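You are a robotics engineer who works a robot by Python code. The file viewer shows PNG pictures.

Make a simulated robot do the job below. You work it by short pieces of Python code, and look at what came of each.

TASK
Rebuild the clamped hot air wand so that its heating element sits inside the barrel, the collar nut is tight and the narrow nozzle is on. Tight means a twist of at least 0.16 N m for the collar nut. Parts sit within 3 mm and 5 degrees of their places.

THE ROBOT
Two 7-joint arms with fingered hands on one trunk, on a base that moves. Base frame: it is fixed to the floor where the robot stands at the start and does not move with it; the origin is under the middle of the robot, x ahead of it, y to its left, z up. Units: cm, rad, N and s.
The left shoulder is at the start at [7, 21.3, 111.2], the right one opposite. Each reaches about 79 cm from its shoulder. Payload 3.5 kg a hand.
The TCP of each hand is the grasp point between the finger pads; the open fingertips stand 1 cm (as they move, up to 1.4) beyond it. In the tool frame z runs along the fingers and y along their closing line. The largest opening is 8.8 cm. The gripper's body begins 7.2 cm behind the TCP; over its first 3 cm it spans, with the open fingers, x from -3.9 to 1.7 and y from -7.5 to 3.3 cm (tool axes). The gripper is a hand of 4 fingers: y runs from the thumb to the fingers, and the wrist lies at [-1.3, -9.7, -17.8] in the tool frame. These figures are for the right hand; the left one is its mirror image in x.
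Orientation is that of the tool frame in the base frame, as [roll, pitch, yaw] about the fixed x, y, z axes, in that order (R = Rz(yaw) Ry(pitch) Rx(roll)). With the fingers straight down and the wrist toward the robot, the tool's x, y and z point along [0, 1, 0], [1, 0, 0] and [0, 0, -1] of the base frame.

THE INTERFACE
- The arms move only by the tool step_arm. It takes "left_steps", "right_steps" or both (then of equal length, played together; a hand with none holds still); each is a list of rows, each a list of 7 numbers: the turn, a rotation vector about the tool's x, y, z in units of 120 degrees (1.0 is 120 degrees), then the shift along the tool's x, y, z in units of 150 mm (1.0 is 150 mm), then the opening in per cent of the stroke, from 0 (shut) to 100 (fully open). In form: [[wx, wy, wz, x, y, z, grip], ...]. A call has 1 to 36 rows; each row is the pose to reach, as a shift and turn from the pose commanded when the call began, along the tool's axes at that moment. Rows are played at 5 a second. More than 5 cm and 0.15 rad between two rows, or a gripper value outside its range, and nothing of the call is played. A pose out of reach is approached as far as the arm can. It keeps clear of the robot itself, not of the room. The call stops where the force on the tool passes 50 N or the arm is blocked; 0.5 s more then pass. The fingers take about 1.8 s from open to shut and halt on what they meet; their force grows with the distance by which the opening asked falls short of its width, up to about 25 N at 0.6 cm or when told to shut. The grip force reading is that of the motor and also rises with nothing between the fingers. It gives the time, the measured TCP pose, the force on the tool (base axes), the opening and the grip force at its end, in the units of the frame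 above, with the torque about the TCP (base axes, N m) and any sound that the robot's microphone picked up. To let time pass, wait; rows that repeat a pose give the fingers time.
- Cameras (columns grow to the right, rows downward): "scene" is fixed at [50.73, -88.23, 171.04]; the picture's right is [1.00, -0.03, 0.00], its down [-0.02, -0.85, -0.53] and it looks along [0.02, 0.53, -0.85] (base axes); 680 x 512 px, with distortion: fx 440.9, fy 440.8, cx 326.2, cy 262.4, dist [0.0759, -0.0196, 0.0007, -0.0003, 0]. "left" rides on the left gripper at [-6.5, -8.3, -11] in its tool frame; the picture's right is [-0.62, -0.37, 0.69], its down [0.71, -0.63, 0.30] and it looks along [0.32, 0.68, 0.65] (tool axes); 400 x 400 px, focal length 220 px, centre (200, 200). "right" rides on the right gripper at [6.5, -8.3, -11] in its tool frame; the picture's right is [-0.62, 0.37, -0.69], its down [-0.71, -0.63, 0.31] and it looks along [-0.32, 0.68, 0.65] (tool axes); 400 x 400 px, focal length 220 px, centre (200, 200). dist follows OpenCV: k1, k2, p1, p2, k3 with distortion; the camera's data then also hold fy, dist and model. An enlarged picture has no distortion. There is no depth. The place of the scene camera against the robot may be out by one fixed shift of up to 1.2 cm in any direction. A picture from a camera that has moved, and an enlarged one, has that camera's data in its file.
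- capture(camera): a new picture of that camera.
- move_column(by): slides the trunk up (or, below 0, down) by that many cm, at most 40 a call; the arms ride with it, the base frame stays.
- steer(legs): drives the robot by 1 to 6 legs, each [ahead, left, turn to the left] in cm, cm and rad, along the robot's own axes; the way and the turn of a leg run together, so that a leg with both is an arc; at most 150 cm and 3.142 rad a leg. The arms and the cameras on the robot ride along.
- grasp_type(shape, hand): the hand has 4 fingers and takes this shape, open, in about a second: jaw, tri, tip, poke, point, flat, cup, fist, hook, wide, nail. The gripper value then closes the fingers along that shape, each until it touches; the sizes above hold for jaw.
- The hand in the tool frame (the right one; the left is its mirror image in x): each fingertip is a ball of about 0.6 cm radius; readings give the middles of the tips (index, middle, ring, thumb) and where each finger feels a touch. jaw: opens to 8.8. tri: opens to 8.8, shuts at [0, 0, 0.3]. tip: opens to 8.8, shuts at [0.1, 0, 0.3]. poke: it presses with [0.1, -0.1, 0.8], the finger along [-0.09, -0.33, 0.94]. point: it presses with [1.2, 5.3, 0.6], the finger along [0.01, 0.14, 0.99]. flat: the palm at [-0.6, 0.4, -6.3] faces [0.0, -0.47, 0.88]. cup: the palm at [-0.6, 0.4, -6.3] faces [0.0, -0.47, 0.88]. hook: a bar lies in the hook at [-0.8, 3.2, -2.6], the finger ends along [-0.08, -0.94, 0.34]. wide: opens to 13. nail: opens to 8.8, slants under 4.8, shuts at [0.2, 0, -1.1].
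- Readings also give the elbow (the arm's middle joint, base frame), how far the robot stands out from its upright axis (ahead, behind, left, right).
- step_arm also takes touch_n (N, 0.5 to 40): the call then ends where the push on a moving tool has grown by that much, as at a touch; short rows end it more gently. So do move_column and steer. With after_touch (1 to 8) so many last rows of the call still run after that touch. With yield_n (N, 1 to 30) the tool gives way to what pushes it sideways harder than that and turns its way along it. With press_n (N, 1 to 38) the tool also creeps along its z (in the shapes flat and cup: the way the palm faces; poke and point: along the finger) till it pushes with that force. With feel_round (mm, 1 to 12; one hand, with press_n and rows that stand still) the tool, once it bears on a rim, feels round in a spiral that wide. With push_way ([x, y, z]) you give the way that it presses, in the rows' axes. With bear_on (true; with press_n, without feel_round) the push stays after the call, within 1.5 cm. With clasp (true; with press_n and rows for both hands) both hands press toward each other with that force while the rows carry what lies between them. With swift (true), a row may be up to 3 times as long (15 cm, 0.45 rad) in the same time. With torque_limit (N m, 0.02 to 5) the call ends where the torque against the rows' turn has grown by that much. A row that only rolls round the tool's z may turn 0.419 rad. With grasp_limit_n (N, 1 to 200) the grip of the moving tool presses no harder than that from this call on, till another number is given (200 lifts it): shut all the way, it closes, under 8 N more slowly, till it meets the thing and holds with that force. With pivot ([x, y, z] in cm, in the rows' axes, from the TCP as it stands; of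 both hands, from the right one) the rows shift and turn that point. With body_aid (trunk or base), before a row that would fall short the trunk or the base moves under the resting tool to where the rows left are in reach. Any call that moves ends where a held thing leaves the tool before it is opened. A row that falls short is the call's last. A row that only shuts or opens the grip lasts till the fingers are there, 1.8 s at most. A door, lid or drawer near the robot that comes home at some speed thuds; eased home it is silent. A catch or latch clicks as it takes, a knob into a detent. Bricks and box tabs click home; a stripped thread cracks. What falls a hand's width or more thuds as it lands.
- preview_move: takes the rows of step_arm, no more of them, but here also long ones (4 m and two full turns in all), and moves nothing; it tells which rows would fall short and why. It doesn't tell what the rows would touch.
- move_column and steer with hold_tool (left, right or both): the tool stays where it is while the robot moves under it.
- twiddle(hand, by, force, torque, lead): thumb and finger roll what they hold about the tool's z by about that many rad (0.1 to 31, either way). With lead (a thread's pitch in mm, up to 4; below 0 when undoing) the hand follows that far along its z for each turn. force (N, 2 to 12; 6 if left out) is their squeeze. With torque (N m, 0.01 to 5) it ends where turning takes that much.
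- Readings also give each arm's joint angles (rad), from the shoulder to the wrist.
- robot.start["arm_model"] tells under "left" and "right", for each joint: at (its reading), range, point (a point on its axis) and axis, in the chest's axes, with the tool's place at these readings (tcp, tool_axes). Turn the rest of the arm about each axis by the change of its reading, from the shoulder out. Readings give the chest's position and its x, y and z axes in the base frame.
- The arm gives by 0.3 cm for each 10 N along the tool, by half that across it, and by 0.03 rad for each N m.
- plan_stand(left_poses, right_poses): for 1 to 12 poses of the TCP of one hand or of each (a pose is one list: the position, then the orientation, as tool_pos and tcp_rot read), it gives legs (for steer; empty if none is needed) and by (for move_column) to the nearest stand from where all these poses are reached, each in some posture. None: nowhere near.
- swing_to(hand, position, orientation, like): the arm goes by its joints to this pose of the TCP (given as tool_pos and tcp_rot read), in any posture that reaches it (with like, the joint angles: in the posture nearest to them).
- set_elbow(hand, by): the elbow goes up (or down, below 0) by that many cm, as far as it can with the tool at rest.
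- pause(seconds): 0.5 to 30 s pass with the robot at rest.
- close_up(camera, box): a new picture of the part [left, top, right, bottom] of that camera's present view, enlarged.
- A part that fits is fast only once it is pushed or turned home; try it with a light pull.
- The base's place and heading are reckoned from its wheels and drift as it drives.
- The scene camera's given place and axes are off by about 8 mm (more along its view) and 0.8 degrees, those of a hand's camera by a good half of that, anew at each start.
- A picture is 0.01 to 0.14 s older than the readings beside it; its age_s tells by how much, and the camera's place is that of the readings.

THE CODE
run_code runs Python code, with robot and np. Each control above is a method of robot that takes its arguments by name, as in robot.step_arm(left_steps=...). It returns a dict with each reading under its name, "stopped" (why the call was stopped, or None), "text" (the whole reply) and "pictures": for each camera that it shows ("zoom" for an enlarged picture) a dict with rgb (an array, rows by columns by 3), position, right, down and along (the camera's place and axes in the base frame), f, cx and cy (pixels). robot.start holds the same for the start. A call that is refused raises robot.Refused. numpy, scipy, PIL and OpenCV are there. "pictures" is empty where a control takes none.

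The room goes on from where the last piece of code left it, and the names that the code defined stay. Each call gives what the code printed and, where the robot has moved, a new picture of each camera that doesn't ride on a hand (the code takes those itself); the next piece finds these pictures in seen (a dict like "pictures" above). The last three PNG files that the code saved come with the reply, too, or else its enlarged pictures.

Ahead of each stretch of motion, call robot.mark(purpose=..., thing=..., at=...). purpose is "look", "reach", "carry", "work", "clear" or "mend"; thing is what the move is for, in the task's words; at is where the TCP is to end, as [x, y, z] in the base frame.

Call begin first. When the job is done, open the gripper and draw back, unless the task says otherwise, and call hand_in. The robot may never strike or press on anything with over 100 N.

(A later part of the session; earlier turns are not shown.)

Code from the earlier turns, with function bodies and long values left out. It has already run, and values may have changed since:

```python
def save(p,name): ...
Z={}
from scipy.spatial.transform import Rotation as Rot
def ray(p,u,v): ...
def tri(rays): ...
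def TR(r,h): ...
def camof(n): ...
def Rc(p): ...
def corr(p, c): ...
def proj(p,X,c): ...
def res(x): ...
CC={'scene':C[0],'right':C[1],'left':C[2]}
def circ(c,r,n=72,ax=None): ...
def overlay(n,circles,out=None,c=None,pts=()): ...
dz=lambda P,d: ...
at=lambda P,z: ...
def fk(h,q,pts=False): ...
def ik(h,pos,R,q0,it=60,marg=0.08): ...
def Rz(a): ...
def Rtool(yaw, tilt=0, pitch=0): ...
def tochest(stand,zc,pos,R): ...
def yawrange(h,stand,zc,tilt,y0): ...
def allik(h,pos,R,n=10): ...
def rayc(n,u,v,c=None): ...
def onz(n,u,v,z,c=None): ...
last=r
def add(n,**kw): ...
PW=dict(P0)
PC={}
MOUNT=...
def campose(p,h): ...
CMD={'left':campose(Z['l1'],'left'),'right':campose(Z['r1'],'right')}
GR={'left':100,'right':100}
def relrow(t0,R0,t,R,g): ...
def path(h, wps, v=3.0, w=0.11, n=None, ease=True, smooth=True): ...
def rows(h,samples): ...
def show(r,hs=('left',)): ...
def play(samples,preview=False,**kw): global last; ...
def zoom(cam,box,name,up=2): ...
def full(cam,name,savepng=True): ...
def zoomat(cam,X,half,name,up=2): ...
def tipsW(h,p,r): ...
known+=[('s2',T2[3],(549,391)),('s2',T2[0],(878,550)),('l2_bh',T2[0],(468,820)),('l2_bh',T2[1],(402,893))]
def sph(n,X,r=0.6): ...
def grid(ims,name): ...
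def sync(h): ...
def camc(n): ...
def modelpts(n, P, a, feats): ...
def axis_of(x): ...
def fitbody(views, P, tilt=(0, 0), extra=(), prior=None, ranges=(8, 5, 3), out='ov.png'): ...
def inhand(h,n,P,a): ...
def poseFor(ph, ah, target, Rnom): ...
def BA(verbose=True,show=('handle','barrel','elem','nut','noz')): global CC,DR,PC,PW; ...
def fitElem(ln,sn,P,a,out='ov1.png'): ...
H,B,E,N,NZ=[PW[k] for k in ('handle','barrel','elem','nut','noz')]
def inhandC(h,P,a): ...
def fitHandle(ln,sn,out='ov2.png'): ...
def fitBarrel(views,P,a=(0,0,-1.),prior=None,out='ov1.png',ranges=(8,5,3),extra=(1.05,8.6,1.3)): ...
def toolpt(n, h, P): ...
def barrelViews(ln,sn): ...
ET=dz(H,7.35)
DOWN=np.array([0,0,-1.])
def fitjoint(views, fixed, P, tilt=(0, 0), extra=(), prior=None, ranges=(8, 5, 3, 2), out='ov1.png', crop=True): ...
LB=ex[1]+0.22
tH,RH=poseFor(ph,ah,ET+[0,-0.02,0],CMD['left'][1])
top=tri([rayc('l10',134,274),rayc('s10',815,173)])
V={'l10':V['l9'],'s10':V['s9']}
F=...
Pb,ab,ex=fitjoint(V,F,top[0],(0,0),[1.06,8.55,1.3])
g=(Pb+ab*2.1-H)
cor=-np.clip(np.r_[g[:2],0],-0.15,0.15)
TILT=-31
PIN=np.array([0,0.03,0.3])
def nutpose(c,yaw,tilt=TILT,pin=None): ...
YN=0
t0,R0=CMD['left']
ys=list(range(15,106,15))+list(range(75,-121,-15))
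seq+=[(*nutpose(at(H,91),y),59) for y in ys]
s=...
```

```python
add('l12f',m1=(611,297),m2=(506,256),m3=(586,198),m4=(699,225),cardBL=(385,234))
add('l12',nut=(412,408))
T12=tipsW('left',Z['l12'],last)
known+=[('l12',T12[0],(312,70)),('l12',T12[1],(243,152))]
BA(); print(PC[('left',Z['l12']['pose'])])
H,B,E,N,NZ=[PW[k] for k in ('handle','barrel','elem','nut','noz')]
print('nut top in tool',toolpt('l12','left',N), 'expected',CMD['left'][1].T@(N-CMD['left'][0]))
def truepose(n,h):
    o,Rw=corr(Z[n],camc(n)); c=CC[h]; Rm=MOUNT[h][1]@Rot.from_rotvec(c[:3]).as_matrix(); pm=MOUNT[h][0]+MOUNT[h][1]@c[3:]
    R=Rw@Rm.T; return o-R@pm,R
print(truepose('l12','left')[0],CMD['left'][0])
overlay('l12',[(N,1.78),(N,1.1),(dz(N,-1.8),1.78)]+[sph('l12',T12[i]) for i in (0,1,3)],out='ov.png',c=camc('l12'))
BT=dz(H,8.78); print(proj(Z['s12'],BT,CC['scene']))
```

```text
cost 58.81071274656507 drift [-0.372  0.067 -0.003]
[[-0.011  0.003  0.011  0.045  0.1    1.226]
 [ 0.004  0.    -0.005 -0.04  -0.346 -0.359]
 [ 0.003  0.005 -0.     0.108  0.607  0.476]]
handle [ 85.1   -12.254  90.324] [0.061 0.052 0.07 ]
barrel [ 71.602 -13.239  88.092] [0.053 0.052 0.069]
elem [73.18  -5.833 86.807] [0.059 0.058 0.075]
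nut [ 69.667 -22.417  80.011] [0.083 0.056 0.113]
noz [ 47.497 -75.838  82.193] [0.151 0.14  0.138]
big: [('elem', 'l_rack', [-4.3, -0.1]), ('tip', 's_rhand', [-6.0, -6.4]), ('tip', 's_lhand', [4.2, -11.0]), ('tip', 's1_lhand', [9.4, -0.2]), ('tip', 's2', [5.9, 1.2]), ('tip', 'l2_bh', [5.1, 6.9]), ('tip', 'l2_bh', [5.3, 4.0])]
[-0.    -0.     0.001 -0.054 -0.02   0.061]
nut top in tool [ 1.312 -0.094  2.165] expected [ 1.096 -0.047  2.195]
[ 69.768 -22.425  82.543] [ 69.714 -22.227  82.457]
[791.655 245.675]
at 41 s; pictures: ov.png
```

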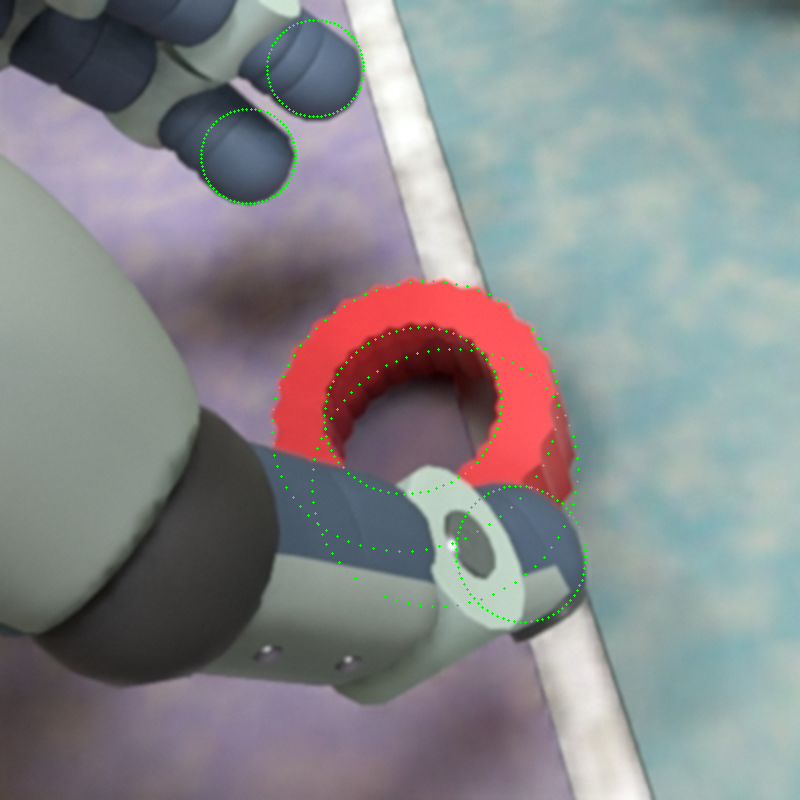

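```python
CMD['left']=(truepose('l12','left')[0],CMD['left'][1])
tN,RN=nutpose(dz(N,-0.76),YN)
s=path('left',[(dz(tN,1.6),RN,56),(tN,RN,54)],v=1.0)
r=play({'left':s},touch_n=3)
if not r['stopped']:
    r=play({'left':[(tN,RN,0)]},grasp_limit_n=14)
    zoomat('left',at(N,80),66,'l13')
```

```text
t 43.0 stopped: None
   left_tool_pos: [69.58, -22.18, 79.47]
   left_tcp_rot: [-3.139, 0.544, 1.568]
   left_wrist_force: [0.5, -1.2, 2.6]
   left_ft_torque: [-0.06, -0.07, -0.02]
   left_gripper_width: 4.86
   left_grasp_force: 0.1
   left_shape: tri
   left_fingertips: [[-0.65, 3.04, 0.3], [0.71, 2.97, 0.34], [2.04, -0.58, -4.66], [-0.01, -3.09, 0.35]]
   left_touch: [-, [0.99, 2.95, 0.94], -, -]
   left_joint angles: [2.042, -0.117, 0.468, 2.217, 0.152, 0.935, 0.492]
   left_elbow: [64.41, -3.4, 121.97]
   left joints allow a turn about the tool's z of: [0.0, -3.665]
t 44.3 stopped: None
   left_tool_pos: [69.69, -22.1, 79.64]
   left_tcp_rot: [3.141, 0.541, 1.566]
   left_wrist_force: [1.7, -0.2, 2.0]
   left_mean force: [1.14, -0.69, 2.79]
   left_ft_torque: [-0.02, -0.12, -0.02]
   left_gripper_width: 3.31
   left_grasp_force: 0.1
   left_shape: tri
   left_fingertips: [[-0.84, 1.92, 0.39], [0.71, 2.13, 0.33], [2.04, -0.58, -4.66], [0.03, -2.47, 0.19]]
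   left_touch: [[-0.67, 1.48, 0.35], [0.99, 1.98, 0.98], -, [-0.11, -1.92, 0.35]]
   left_joint angles: [2.044, -0.117, 0.468, 2.218, 0.154, 0.937, 0.494]
   left_elbow: [64.41, -3.4, 121.97]
   left joints allow a turn about the tool's z of: [0.0, -3.665]
at 44 s; pictures: scene, l13.png
```

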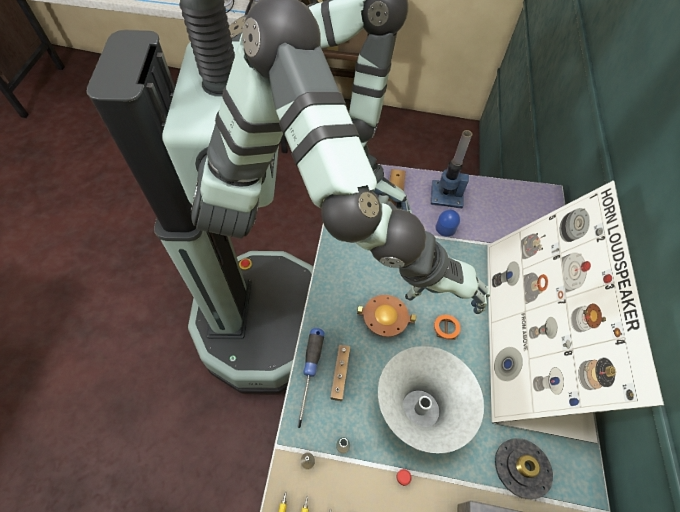

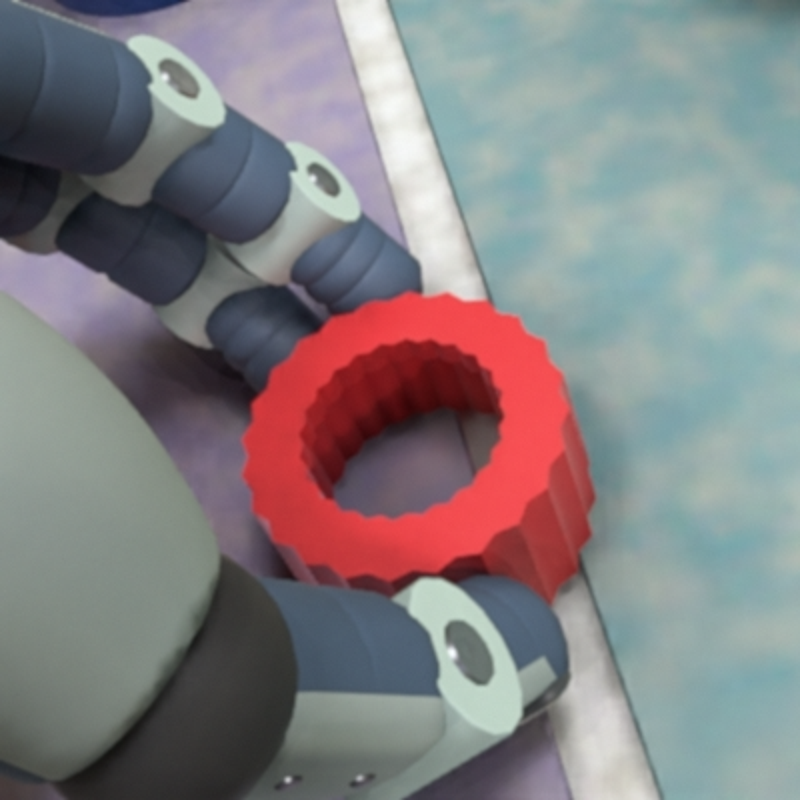

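```python
r=play({'left':[(dz(tN,0.12),RN,0)]*3})
zoomat('left',at(N,80),66,'l14')
```

```text
t 45.4 stopped: None
   left_tool_pos: [69.66, -22.15, 79.5]
   left_tcp_rot: [-3.139, 0.541, 1.57]
   left_wrist_force: [0.0, -0.2, -0.2]
   left_mean force: [0.28, 0.05, 0.94]
   left_ft_torque: [0.01, -0.01, 0.02]
   left_gripper_width: 2.95
   left_grasp_force: 9.9
   left_shape: tri
   left_fingertips: [[-0.73, 1.88, 0.33], [0.71, 1.67, 0.33], [2.13, -0.62, -5.03], [0.05, -2.44, 0.16]]
   left_touch: [[-0.61, 1.53, 0.3], [0.6, 1.39, 0.43], -, [-0.06, -2.01, 0.27]]
   left_joint angles: [2.046, -0.117, 0.469, 2.217, 0.154, 0.93, 0.494]
   left_elbow: [64.21, -3.34, 122.38]
   left joints allow a turn about the tool's z of: [0.0, -3.665]
at 45 s; pictures: scene, l14.png
```

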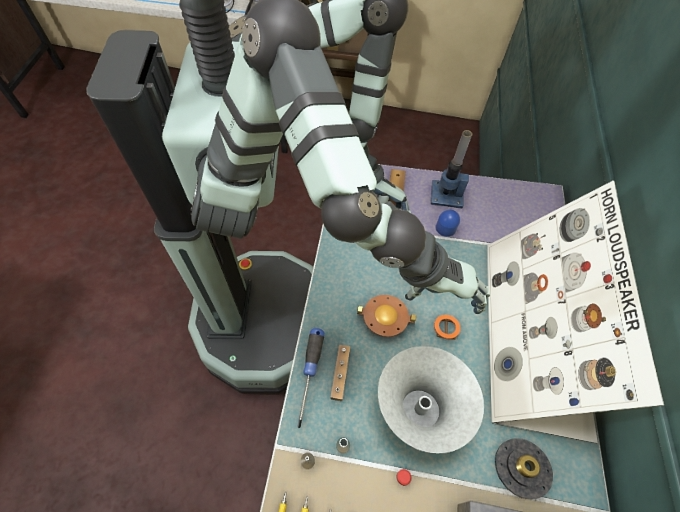

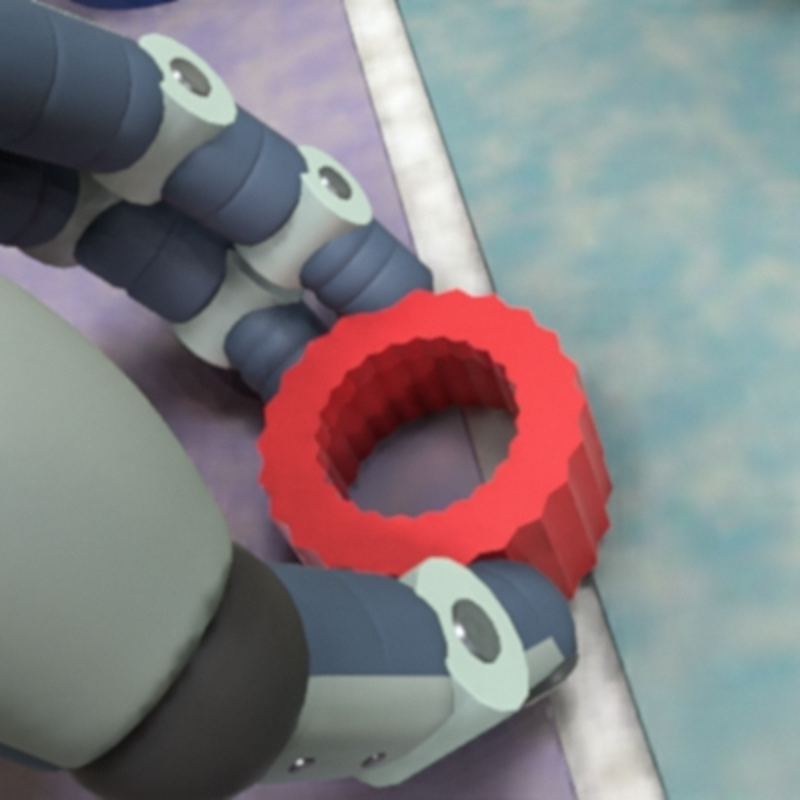

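```python
Pn=onz('l14',418,427,80.0+ (campose(Z['l14'],'left')[0][2]-79.58)); pn=toolpt('l14','left',Pn); an=RN.T@DOWN; print(pn,pn+0.76*an)
BT=dz(H,8.78)
tH,RH=poseFor(pn,an,dz(BT,1.8+0.8),RN)
robot.mark(purpose='carry',thing='collar nut',at=list(dz(tH,-9.8)))
t0=CMD['left'][0]
s=path('left',[(dz(t0,5),RN,0),(at(t0,96)+[3,2,0],RN,0),(dz(tH,2.2)+[-7,-4.5,0],RN,0),(dz(tH,1.8),RH,0),(tH,RH,0)],v=2.8)
print(len(s))
r=play({'left':s})
zoomat('left',dz(BT,-1.0),80,'l15'); print(campose(Z['l15'],'left')[0],CMD['left'][0]); zoomat('scene',dz(BT,-1),36,'s15')
```

```text
[-0.468 -0.291 -0.207] [-0.077 -0.291  0.444]
19
t 49.6 stopped: None
   left_tool_pos: [85.34, -11.82, 101.21]
   left_tcp_rot: [-3.139, 0.543, 1.568]
   left_wrist_force: [-0.2, -0.4, 0.5]
   left_ft_torque: [0.02, -0.01, -0.02]
   left_gripper_width: 2.86
   left_grasp_force: 9.7
   left_shape: tri
   left_fingertips: [[-0.8, 1.89, 0.31], [0.7, 1.73, 0.39], [2.19, -0.4, -5.45], [-0.01, -2.34, 0.2]]
   left_touch: [[-0.76, 1.51, 0.31], [0.75, 1.41, 0.43], -, [-0.11, -1.89, 0.2]]
   left_joint angles: [2.571, 0.382, 0.384, 1.927, 0.091, -0.017, 0.147]
   left_elbow: [55.23, 11.48, 133.06]
   left joints allow a turn about the tool's z of: [2.094, -4.189]
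[ 85.286 -11.8   101.175] [ 85.391 -11.96  101.285]
at 50 s; pictures: scene, l15.png, s15.png
```

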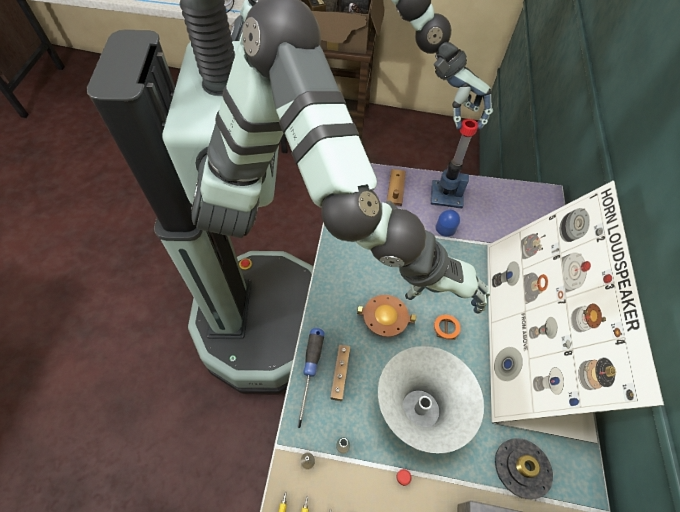

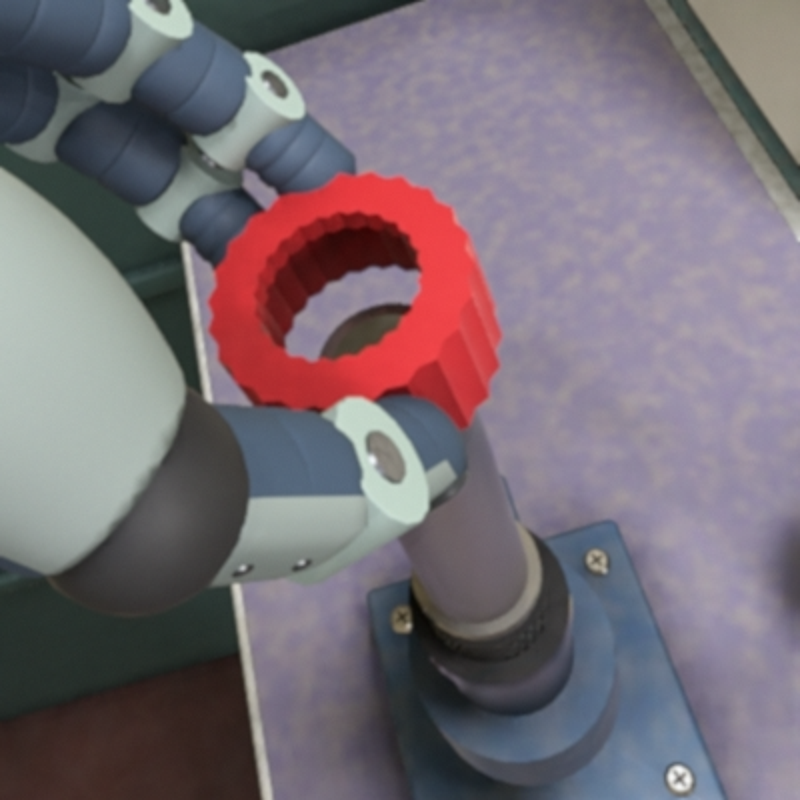

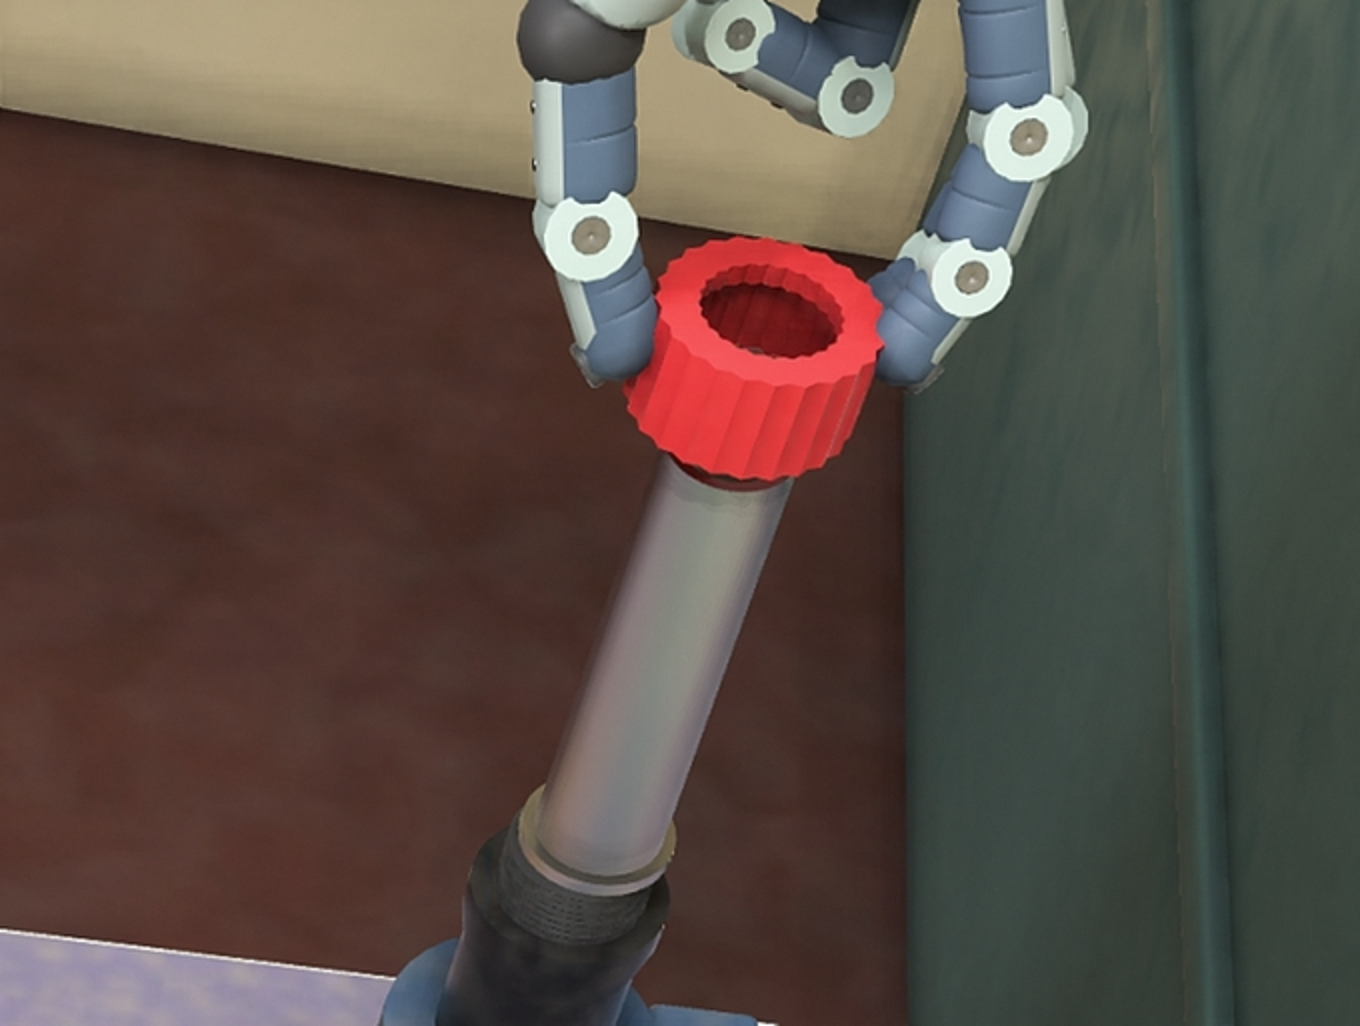

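```python
add('l15',scr1=(679,778),scr2=(596,560)); BA(False); print(PC[('left',Z['l15']['pose'])])
H,B,E,N,NZ=[PW[k] for k in ('handle','barrel','elem','nut','noz')]; print(H)
Pb,ab,ex=fitbody({'s12':lambda e:[('c',0,1.065,'full'),('c',0,0.865,'full'),('s',0.5,8,1.065),('c',8.78,1.3,(-80,80)),('c',8.56,1.3,(-120,-80)),('c',8.56,1.3,(80,120))],
  'l15':lambda e:[('c',0,1.065,(150,210)),('c',0,0.865,(150,210)),('s',4.5,8,1.065),('c',8.56,1.3,(-100,100)),('c',8.56,1.065,(-70,70))]},dz(H,8.78)+[0.1,0,0],(-0.012,0),[],ranges=(6,4,3,2),out='ov2.png')
print('barrel top',Pb-H,'bottom',Pb+ab*8.78-H)
top=tri([rayc('l15',337,288),rayc('s15',772,311)]); print(top)
def nutViews(ln,sn):
    return {ln:lambda e:[('c',0,e[0],(-100,-25)),('c',0,e[0],(30,260)),('c',0,e[1],'full'),('c',e[2],e[0],(-100,-40)),('c',e[2],e[0],(40,100))],
            sn:lambda e:[('c',0,e[0],'full'),('c',0,e[1],'full'),('c',e[2],e[0],(-80,80))]}
Pn,an_,ex=fitbody(nutViews('l15','s15'),top[0],(0,0),[1.735,1.12,1.8],ranges=(8,5,4),out='ov1.png')
print('nut top',Pn-Pb,'nut bottom',Pn+an_*1.8-Pb)
```

```text
[ 0.001 -0.     0.    -0.016 -0.019  0.015]
[ 85.093 -12.26   90.328]
P [ 85.238 -12.254  99.104] tilt deg [-0.108 -0.158] extra [] median res px 0.297630527169908
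barrel top [0.145 0.006 8.776] bottom [ 0.128 -0.018 -0.004]
(array([ 85.148, -12.072, 101.578]), [0.09, 0.09])
P [ 85.156 -12.089 101.648] tilt deg [-2.622 -2.739] extra [1.748 1.097 1.778] median res px 0.6942945318442588
nut top [-0.082  0.165  2.544] nut bottom [-0.164  0.08   0.748]
at 50 s; pictures: ov2.png, ov1.png
```

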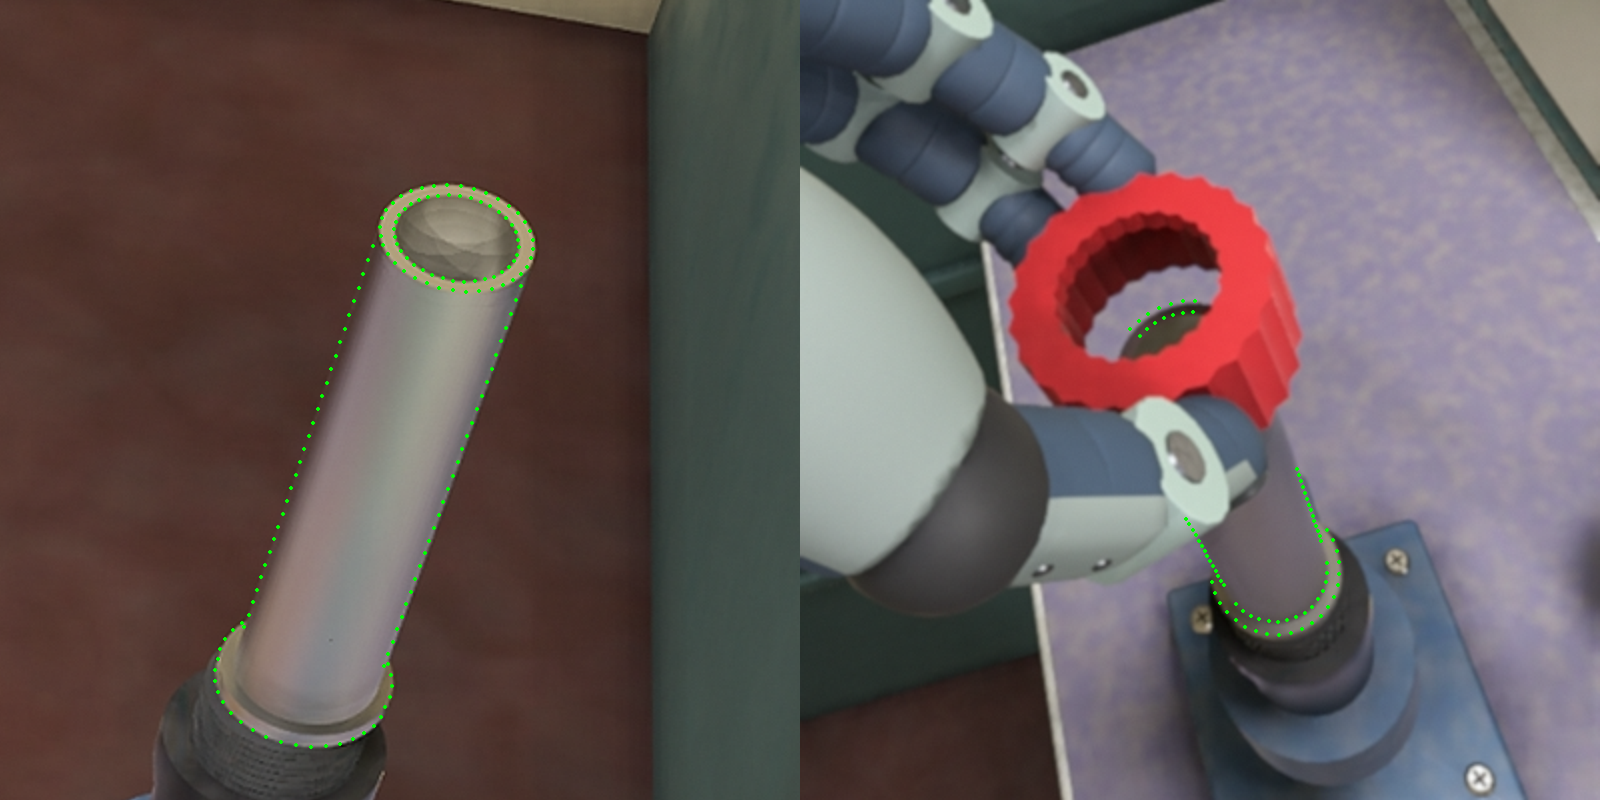

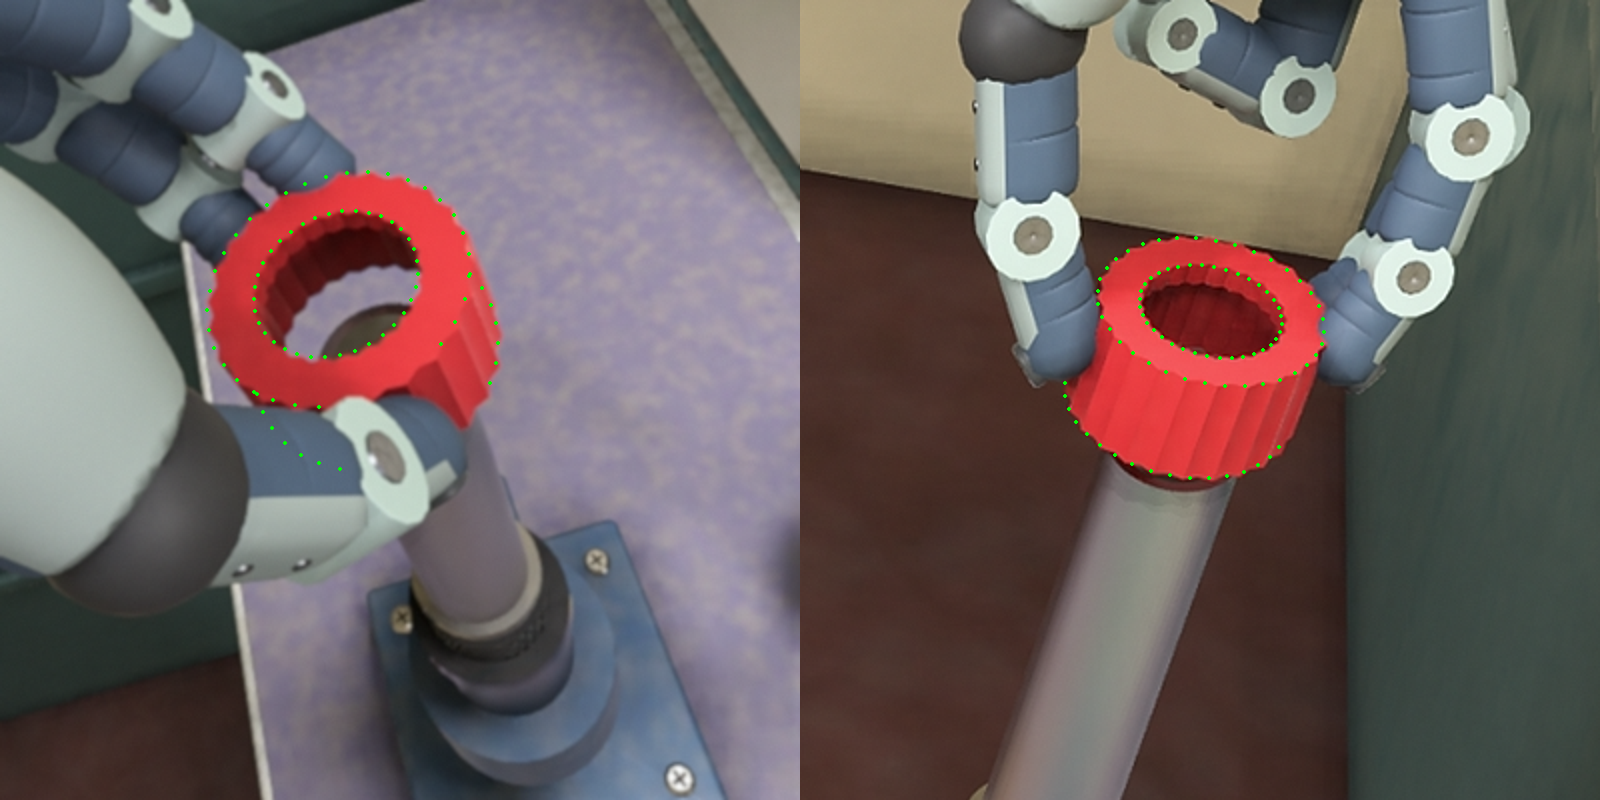

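```python
BTa=Pb.copy()
CMD['left']=(truepose('l15','left')[0],CMD['left'][1])
pn,an=inhandC('left',Pn,an_); print(pn,an,np.degrees(np.arctan2(an[0],an[2])))
tH,RH=poseFor(pn,an,BTa,CMD['left'][1])
s=[(dz(tH,d),RH,0) for d in (2.3,2.0,1.65,1.3,0.95,0.65,0.4,0.2,0.0,-0.3,-0.7,-1.2,-1.7,-2.2,-2.7,-3.2,-3.7,-4.2)]
r=play({'left':s},touch_n=3)
zoomat('left',dz(CMD['left'][0],0),90,'l16'); print(campose(Z['l16'],'left')[0],CMD['left'][0]); zoomat('scene',dz(BT,-1.5),40,'s16')
```

```text
[-0.49  -0.166 -0.245] [ 0.473 -0.046  0.88 ] 28.26348669484907
t 53.6 stopped: None
   left_tool_pos: [85.28, -11.92, 94.61]
   left_tcp_rot: [3.088, 0.494, 1.541]
   left_wrist_force: [-0.7, 0.3, 0.2]
   left_ft_torque: [-0.01, -0.03, 0.0]
   left_gripper_width: 2.76
   left_grasp_force: 9.7
   left_shape: tri
   left_fingertips: [[-0.72, 1.91, 0.33], [0.74, 1.86, 0.31], [2.19, -0.4, -5.45], [-0.01, -2.34, 0.2]]
   left_touch: [[-0.61, 1.47, 0.19], [0.49, 1.39, 0.39], -, [-0.02, -1.87, 0.36]]
   left_joint angles: [2.417, 0.342, 0.358, 1.96, 0.045, 0.206, 0.072]
   left_elbow: [58.9, 10.86, 130.63]
   left joints allow a turn about the tool's z of: [4.189, -4.189]
[ 85.485 -11.87   94.565] [ 85.424 -11.938  94.465]
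at 54 s; pictures: scene, l16.png, s16.png
```

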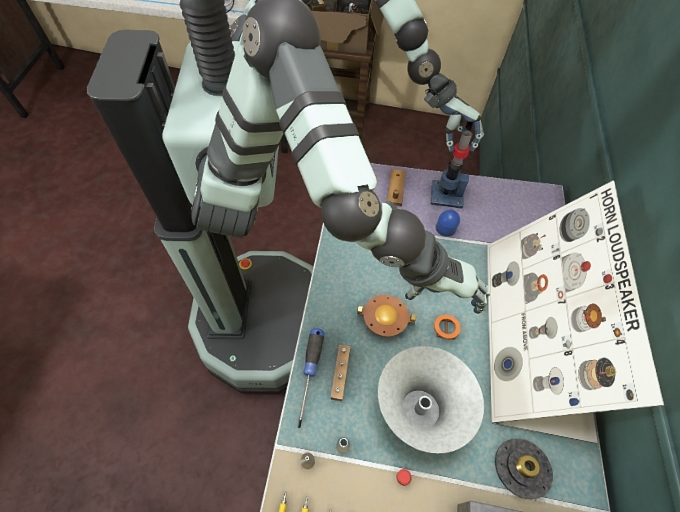

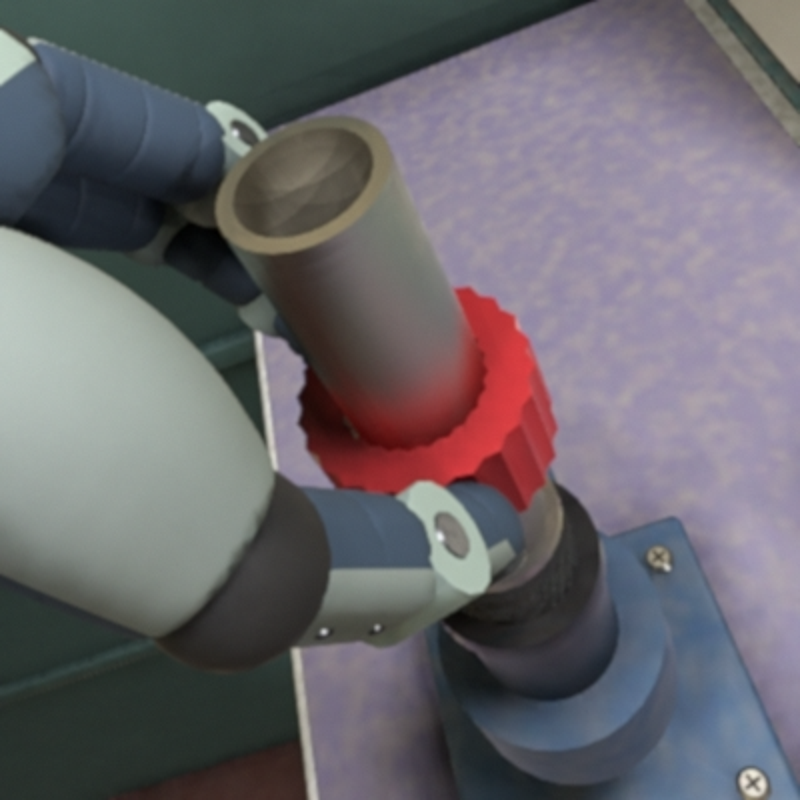

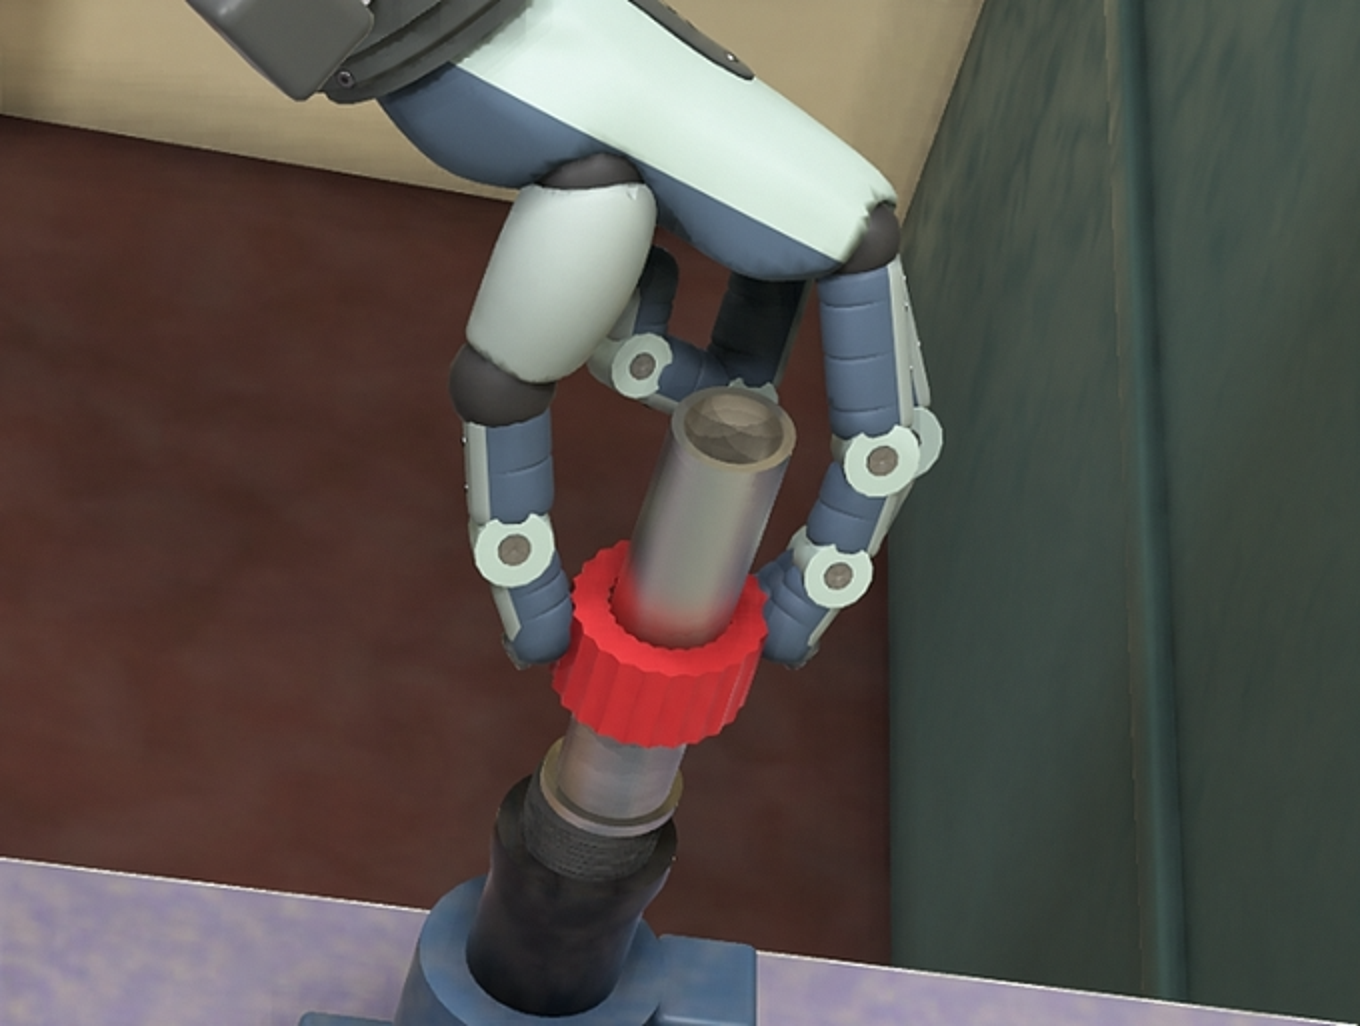

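```python
add('l16',scr1=(752,782),scr2=(658,556),btop=(304,185)); add('s16',btop=(734,430)); add('s12',btop=(802,245)); BA(False); print(PC[('left',Z['l16']['pose'])],PW['btop']-PW['handle'],truepose('l16','left')[0])
H=PW['handle']
def nutViews2(ln,sn):
    return {ln:lambda e:[('c',0,1.745,(-130,-25)),('c',0,1.745,(30,110)),('c',0,1.11,(-90,90)),('c',1.78,1.745,(-100,-40))],
            sn:lambda e:[('c',0,1.745,(-130,130)),('c',0,1.11,(-90,90)),('c',1.78,1.745,(-80,80))]}
t,R=truepose('l16','left')
Pn,an_,ex=fitbody(nutViews2('l16','s16'),t+R@pn,(R@an)[:2],[],ranges=(8,5,4),out='ov1.png')
print('nut top',Pn-H,'nut bottom',Pn+an_*1.8-H)
```

```text
[-0.002  0.001 -0.    -0.002  0.026 -0.079] [0.161 0.052 8.724] [ 85.39  -11.858  94.586]
P [ 85.219 -12.206  94.879] tilt deg [ 0.996 -0.303] extra [] median res px 0.41247290896924677
nut top [0.121 0.05  4.551] nut bottom [0.152 0.04  2.751]
at 54 s; pictures: ov1.png
```

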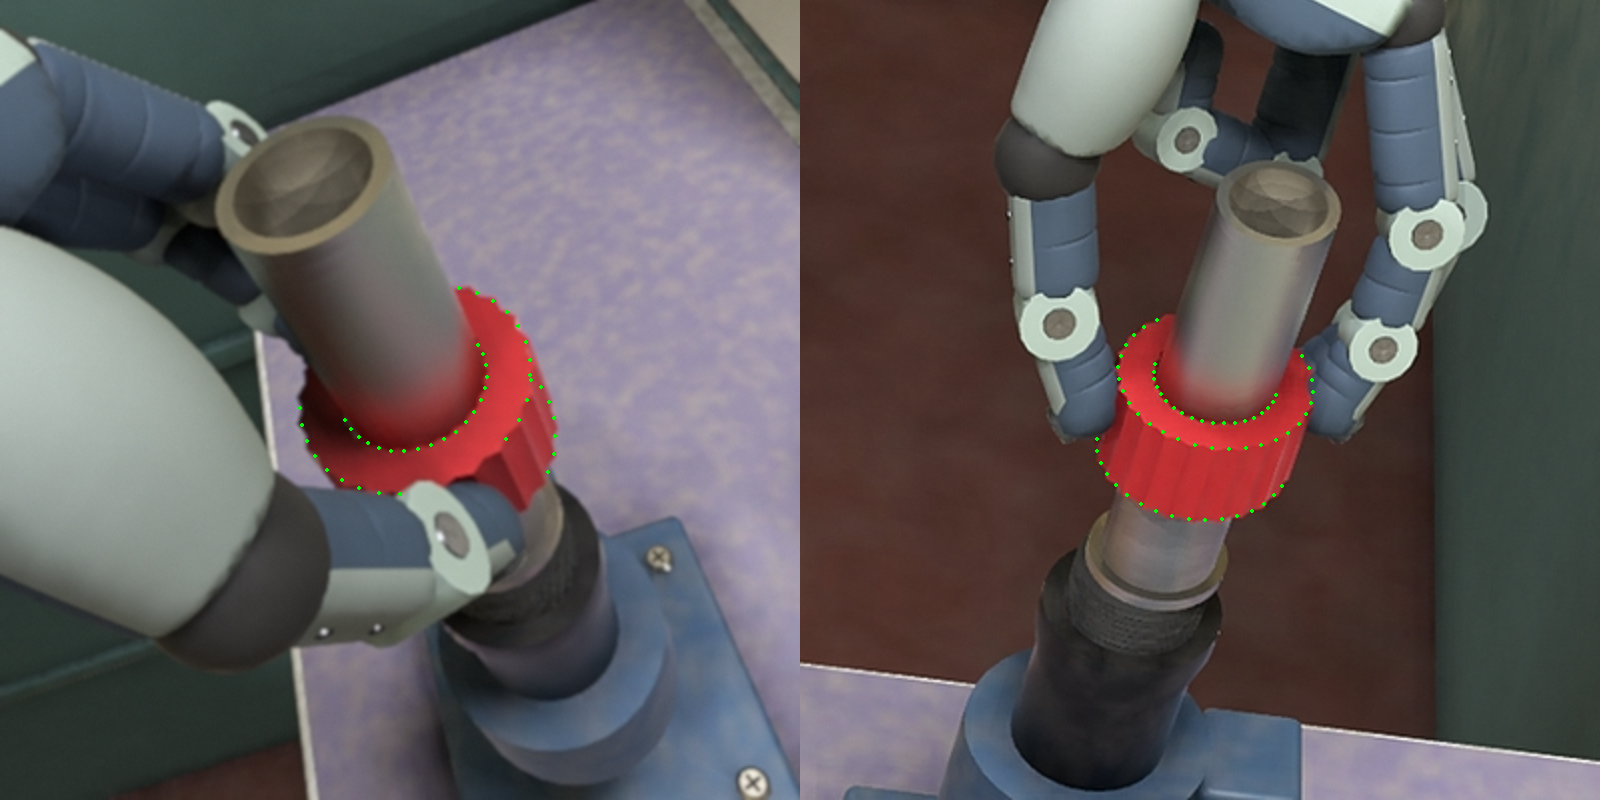

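```python
CMD['left']=(truepose('l16','left')[0],CMD['left'][1])
pn,an=inhandC('left',Pn,an_); print(pn,an)
AX=H+[0.06,0.015,0]
tH,RH=poseFor(pn,an,dz(AX,1.8),CMD['left'][1])   # nut bottom at the handle's top
s=[(dz(tH,d),RH,0) for d in (2.35,1.85,1.35,0.9,0.55,0.3,0.1,-0.1,-0.3,-0.5,-0.7,-0.9,-1.1,-1.3)]
r=play({'left':s},touch_n=4)
zoomat('left',dz(CMD['left'][0],0),90,'l17'); print(campose(Z['l17'],'left')[0],tH); zoomat('scene',dz(H,3.5),36,'s17')
```

```text
[-0.449 -0.157 -0.1  ] [ 0.469 -0.028  0.883]
t 56.8 stopped: stopped in row 13 (left hand): the force on the tool changed by as much as was asked; the commanded pose now lies on the row's line, as far along as the tool got
   left_tool_pos: [85.29, -11.94, 91.33]
   left_tcp_rot: [3.112, 0.487, 1.552]
   left_wrist_force: [-0.7, 0.2, 0.2]
   left_ft_torque: [0.02, 0.02, 0.0]
   left_gripper_width: 2.86
   left_grasp_force: 12.6
   left_shape: tri
   left_fingertips: [[-0.77, 1.91, 0.27], [0.74, 1.86, 0.31], [2.19, -0.4, -5.45], [-0.01, -2.34, 0.2]]
   left_touch: [[-0.75, 1.5, 0.35], [0.65, 1.41, 0.38], -, [0.04, -1.86, 0.15]]
   left_joint angles: [2.33, 0.326, 0.349, 1.941, 0.023, 0.251, 0.051]
   left_elbow: [60.14, 10.0, 128.59]
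   left joints allow a turn about the tool's z of: [4.014, -4.189]
   stopped in row 13 (left hand): the force on the tool changed by as much as was asked; the commanded pose now lies on the row's line, as far along as the tool got
[ 85.261 -11.912  91.241] [ 85.324 -11.891  91.834]
at 57 s; pictures: scene, l17.png, s17.png
```

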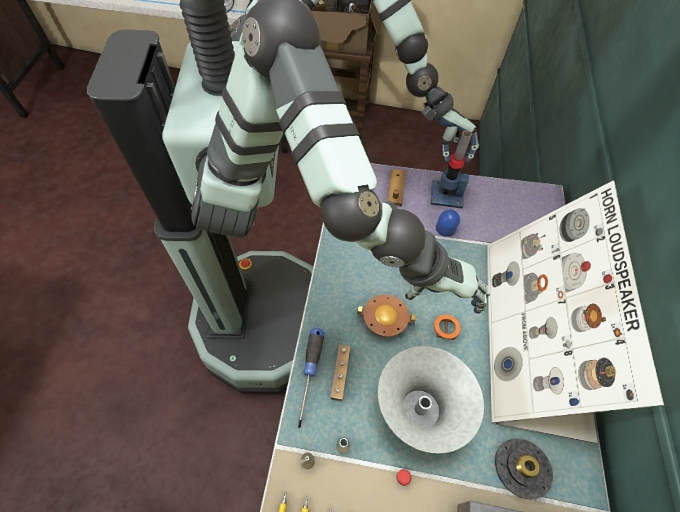

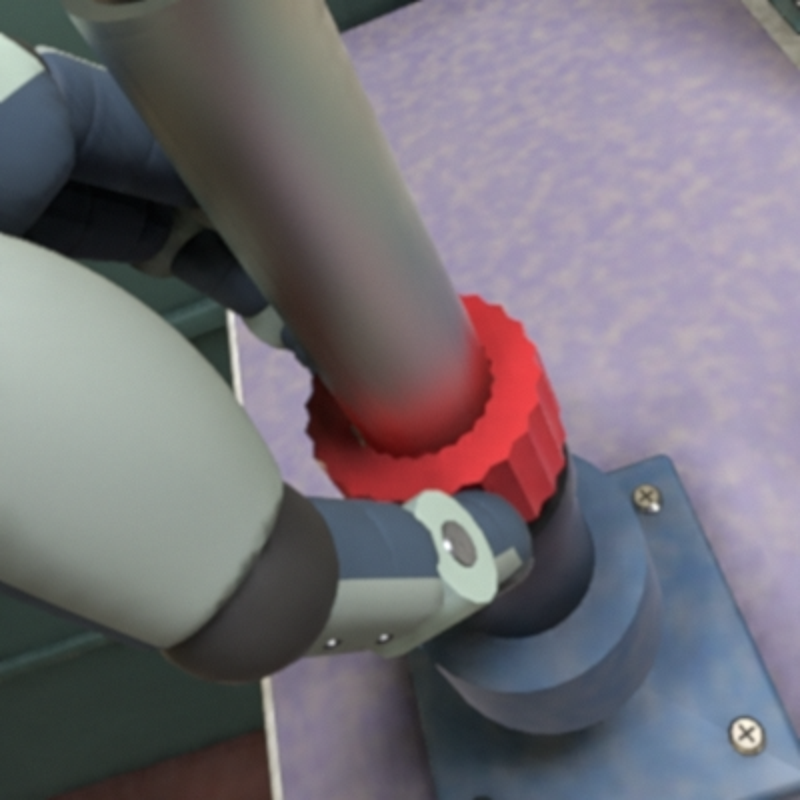

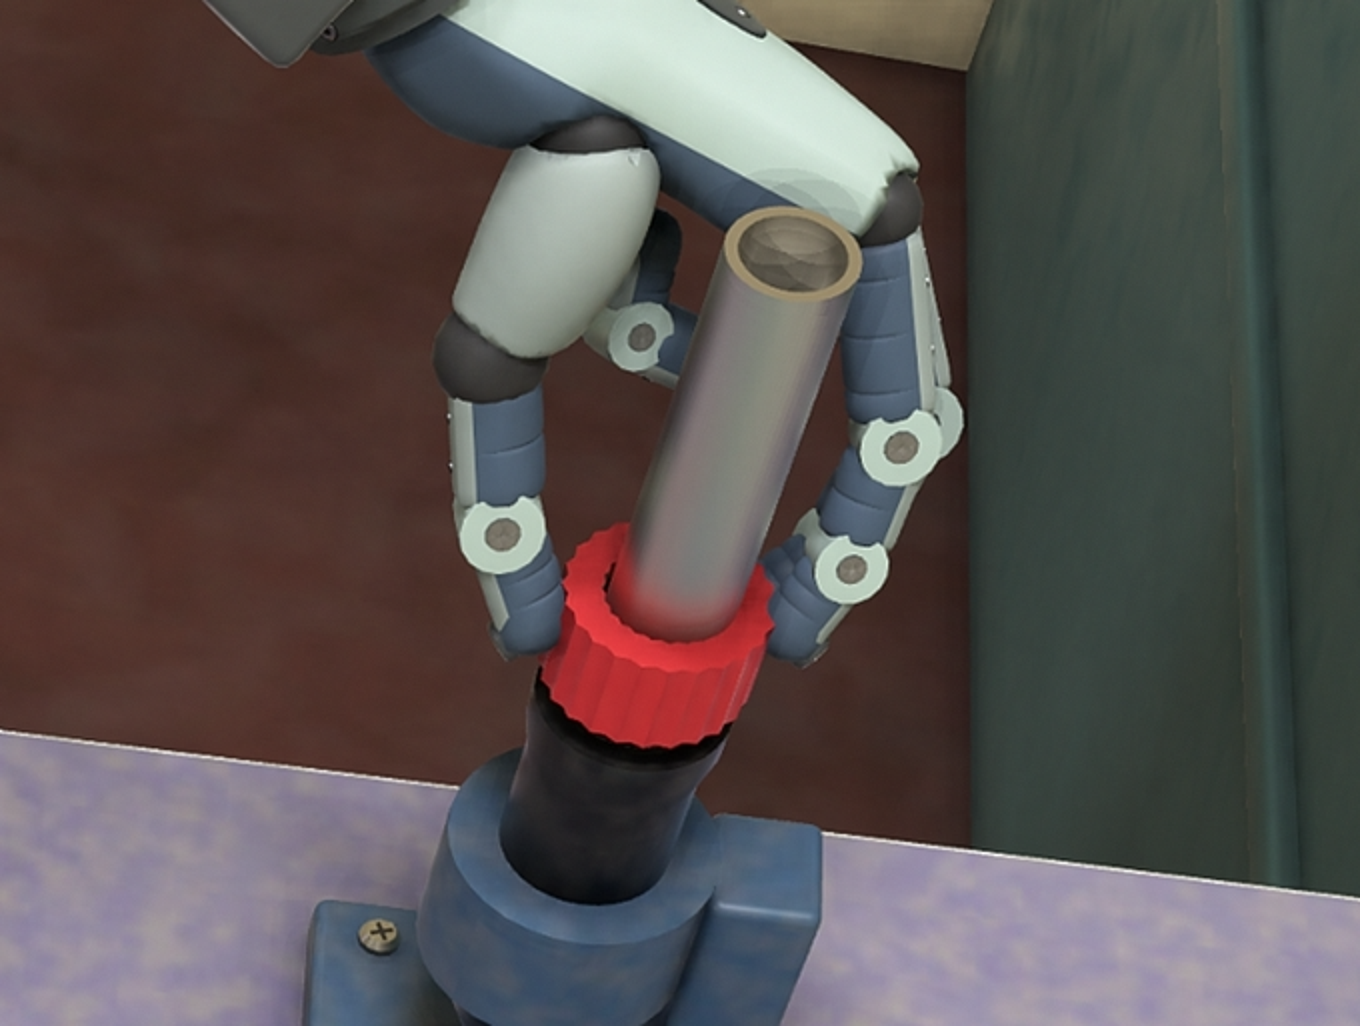

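```python
def nutZ(sn,z0,out='ov1.png'):
    P,a,_=fitbody({sn:lambda e:[('c',0,1.745,(-130,130)),('c',0,1.11,(-90,90)),('c',1.78,1.745,(-80,80))]},at(H,z0),(0,0),[],prior=[0.3,1e-3,1,1e-3,1e-3],ranges=(8,5,4),out=out)
    return P-H
add('l17',scr1=(746,734),scr2=(646,496)); BA(False); H=PW['handle']
t,R=truepose('l17','left'); print(t)
Pn,an_,ex=fitbody(nutViews2('l17','s17'),t+R@pn,(R@an)[:2],[],ranges=(8,5,4),out='ov2.png'); print('nut top',Pn-H)
print(nutZ('s17',Pn[2],None))
CMD['left']=(at(tH,t[2]),RH)
def turn(h,center,dyaw,dzz=0,g=None,step=7.5,ease=True,shift=(0,0,0)):
    t0,R0=CMD[h]; n=int(np.ceil(abs(dyaw)/step*(1.12 if ease else 1)))+ (1 if ease else 0); u=np.arange(1,n+1)/n
    if ease: u=0.76*u+0.24*(3*u**2-2*u**3)
    out=[]
    for f in u:
        Q=Rz(np.radians(dyaw*f)); c=at(center,t0[2]); out.append((c+Q@(t0-c)+[0,0,dzz*f]+np.array(shift)*min(1,3*f),Q@R0,GR[h] if g is None else g))
    return out
s=turn('left',AX,-70); print(len(s)); play({'left':s},preview=True)
```

```text
[ 85.261 -11.899  91.214]
P [ 85.122 -12.242  91.553] tilt deg [-0.502 -0.634] extra [] median res px 0.4773205500213464
nut top [0.024 0.016 1.221]
P [ 85.114 -12.258  91.576] tilt deg [-0.    -0.004] extra [] median res px 0.28155459050856135
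[ 0.017 -0.     1.243]
12
every row is in reach
left fingertips at the last pose, as now bent (base frame): [[85.4, -14.4, 91.3], [86.6, -13.9, 90.6], [89.6, -10.3, 95.0], [84.7, -10.2, 90.9]]
at 57 s; pictures: scene, ov2.png
```

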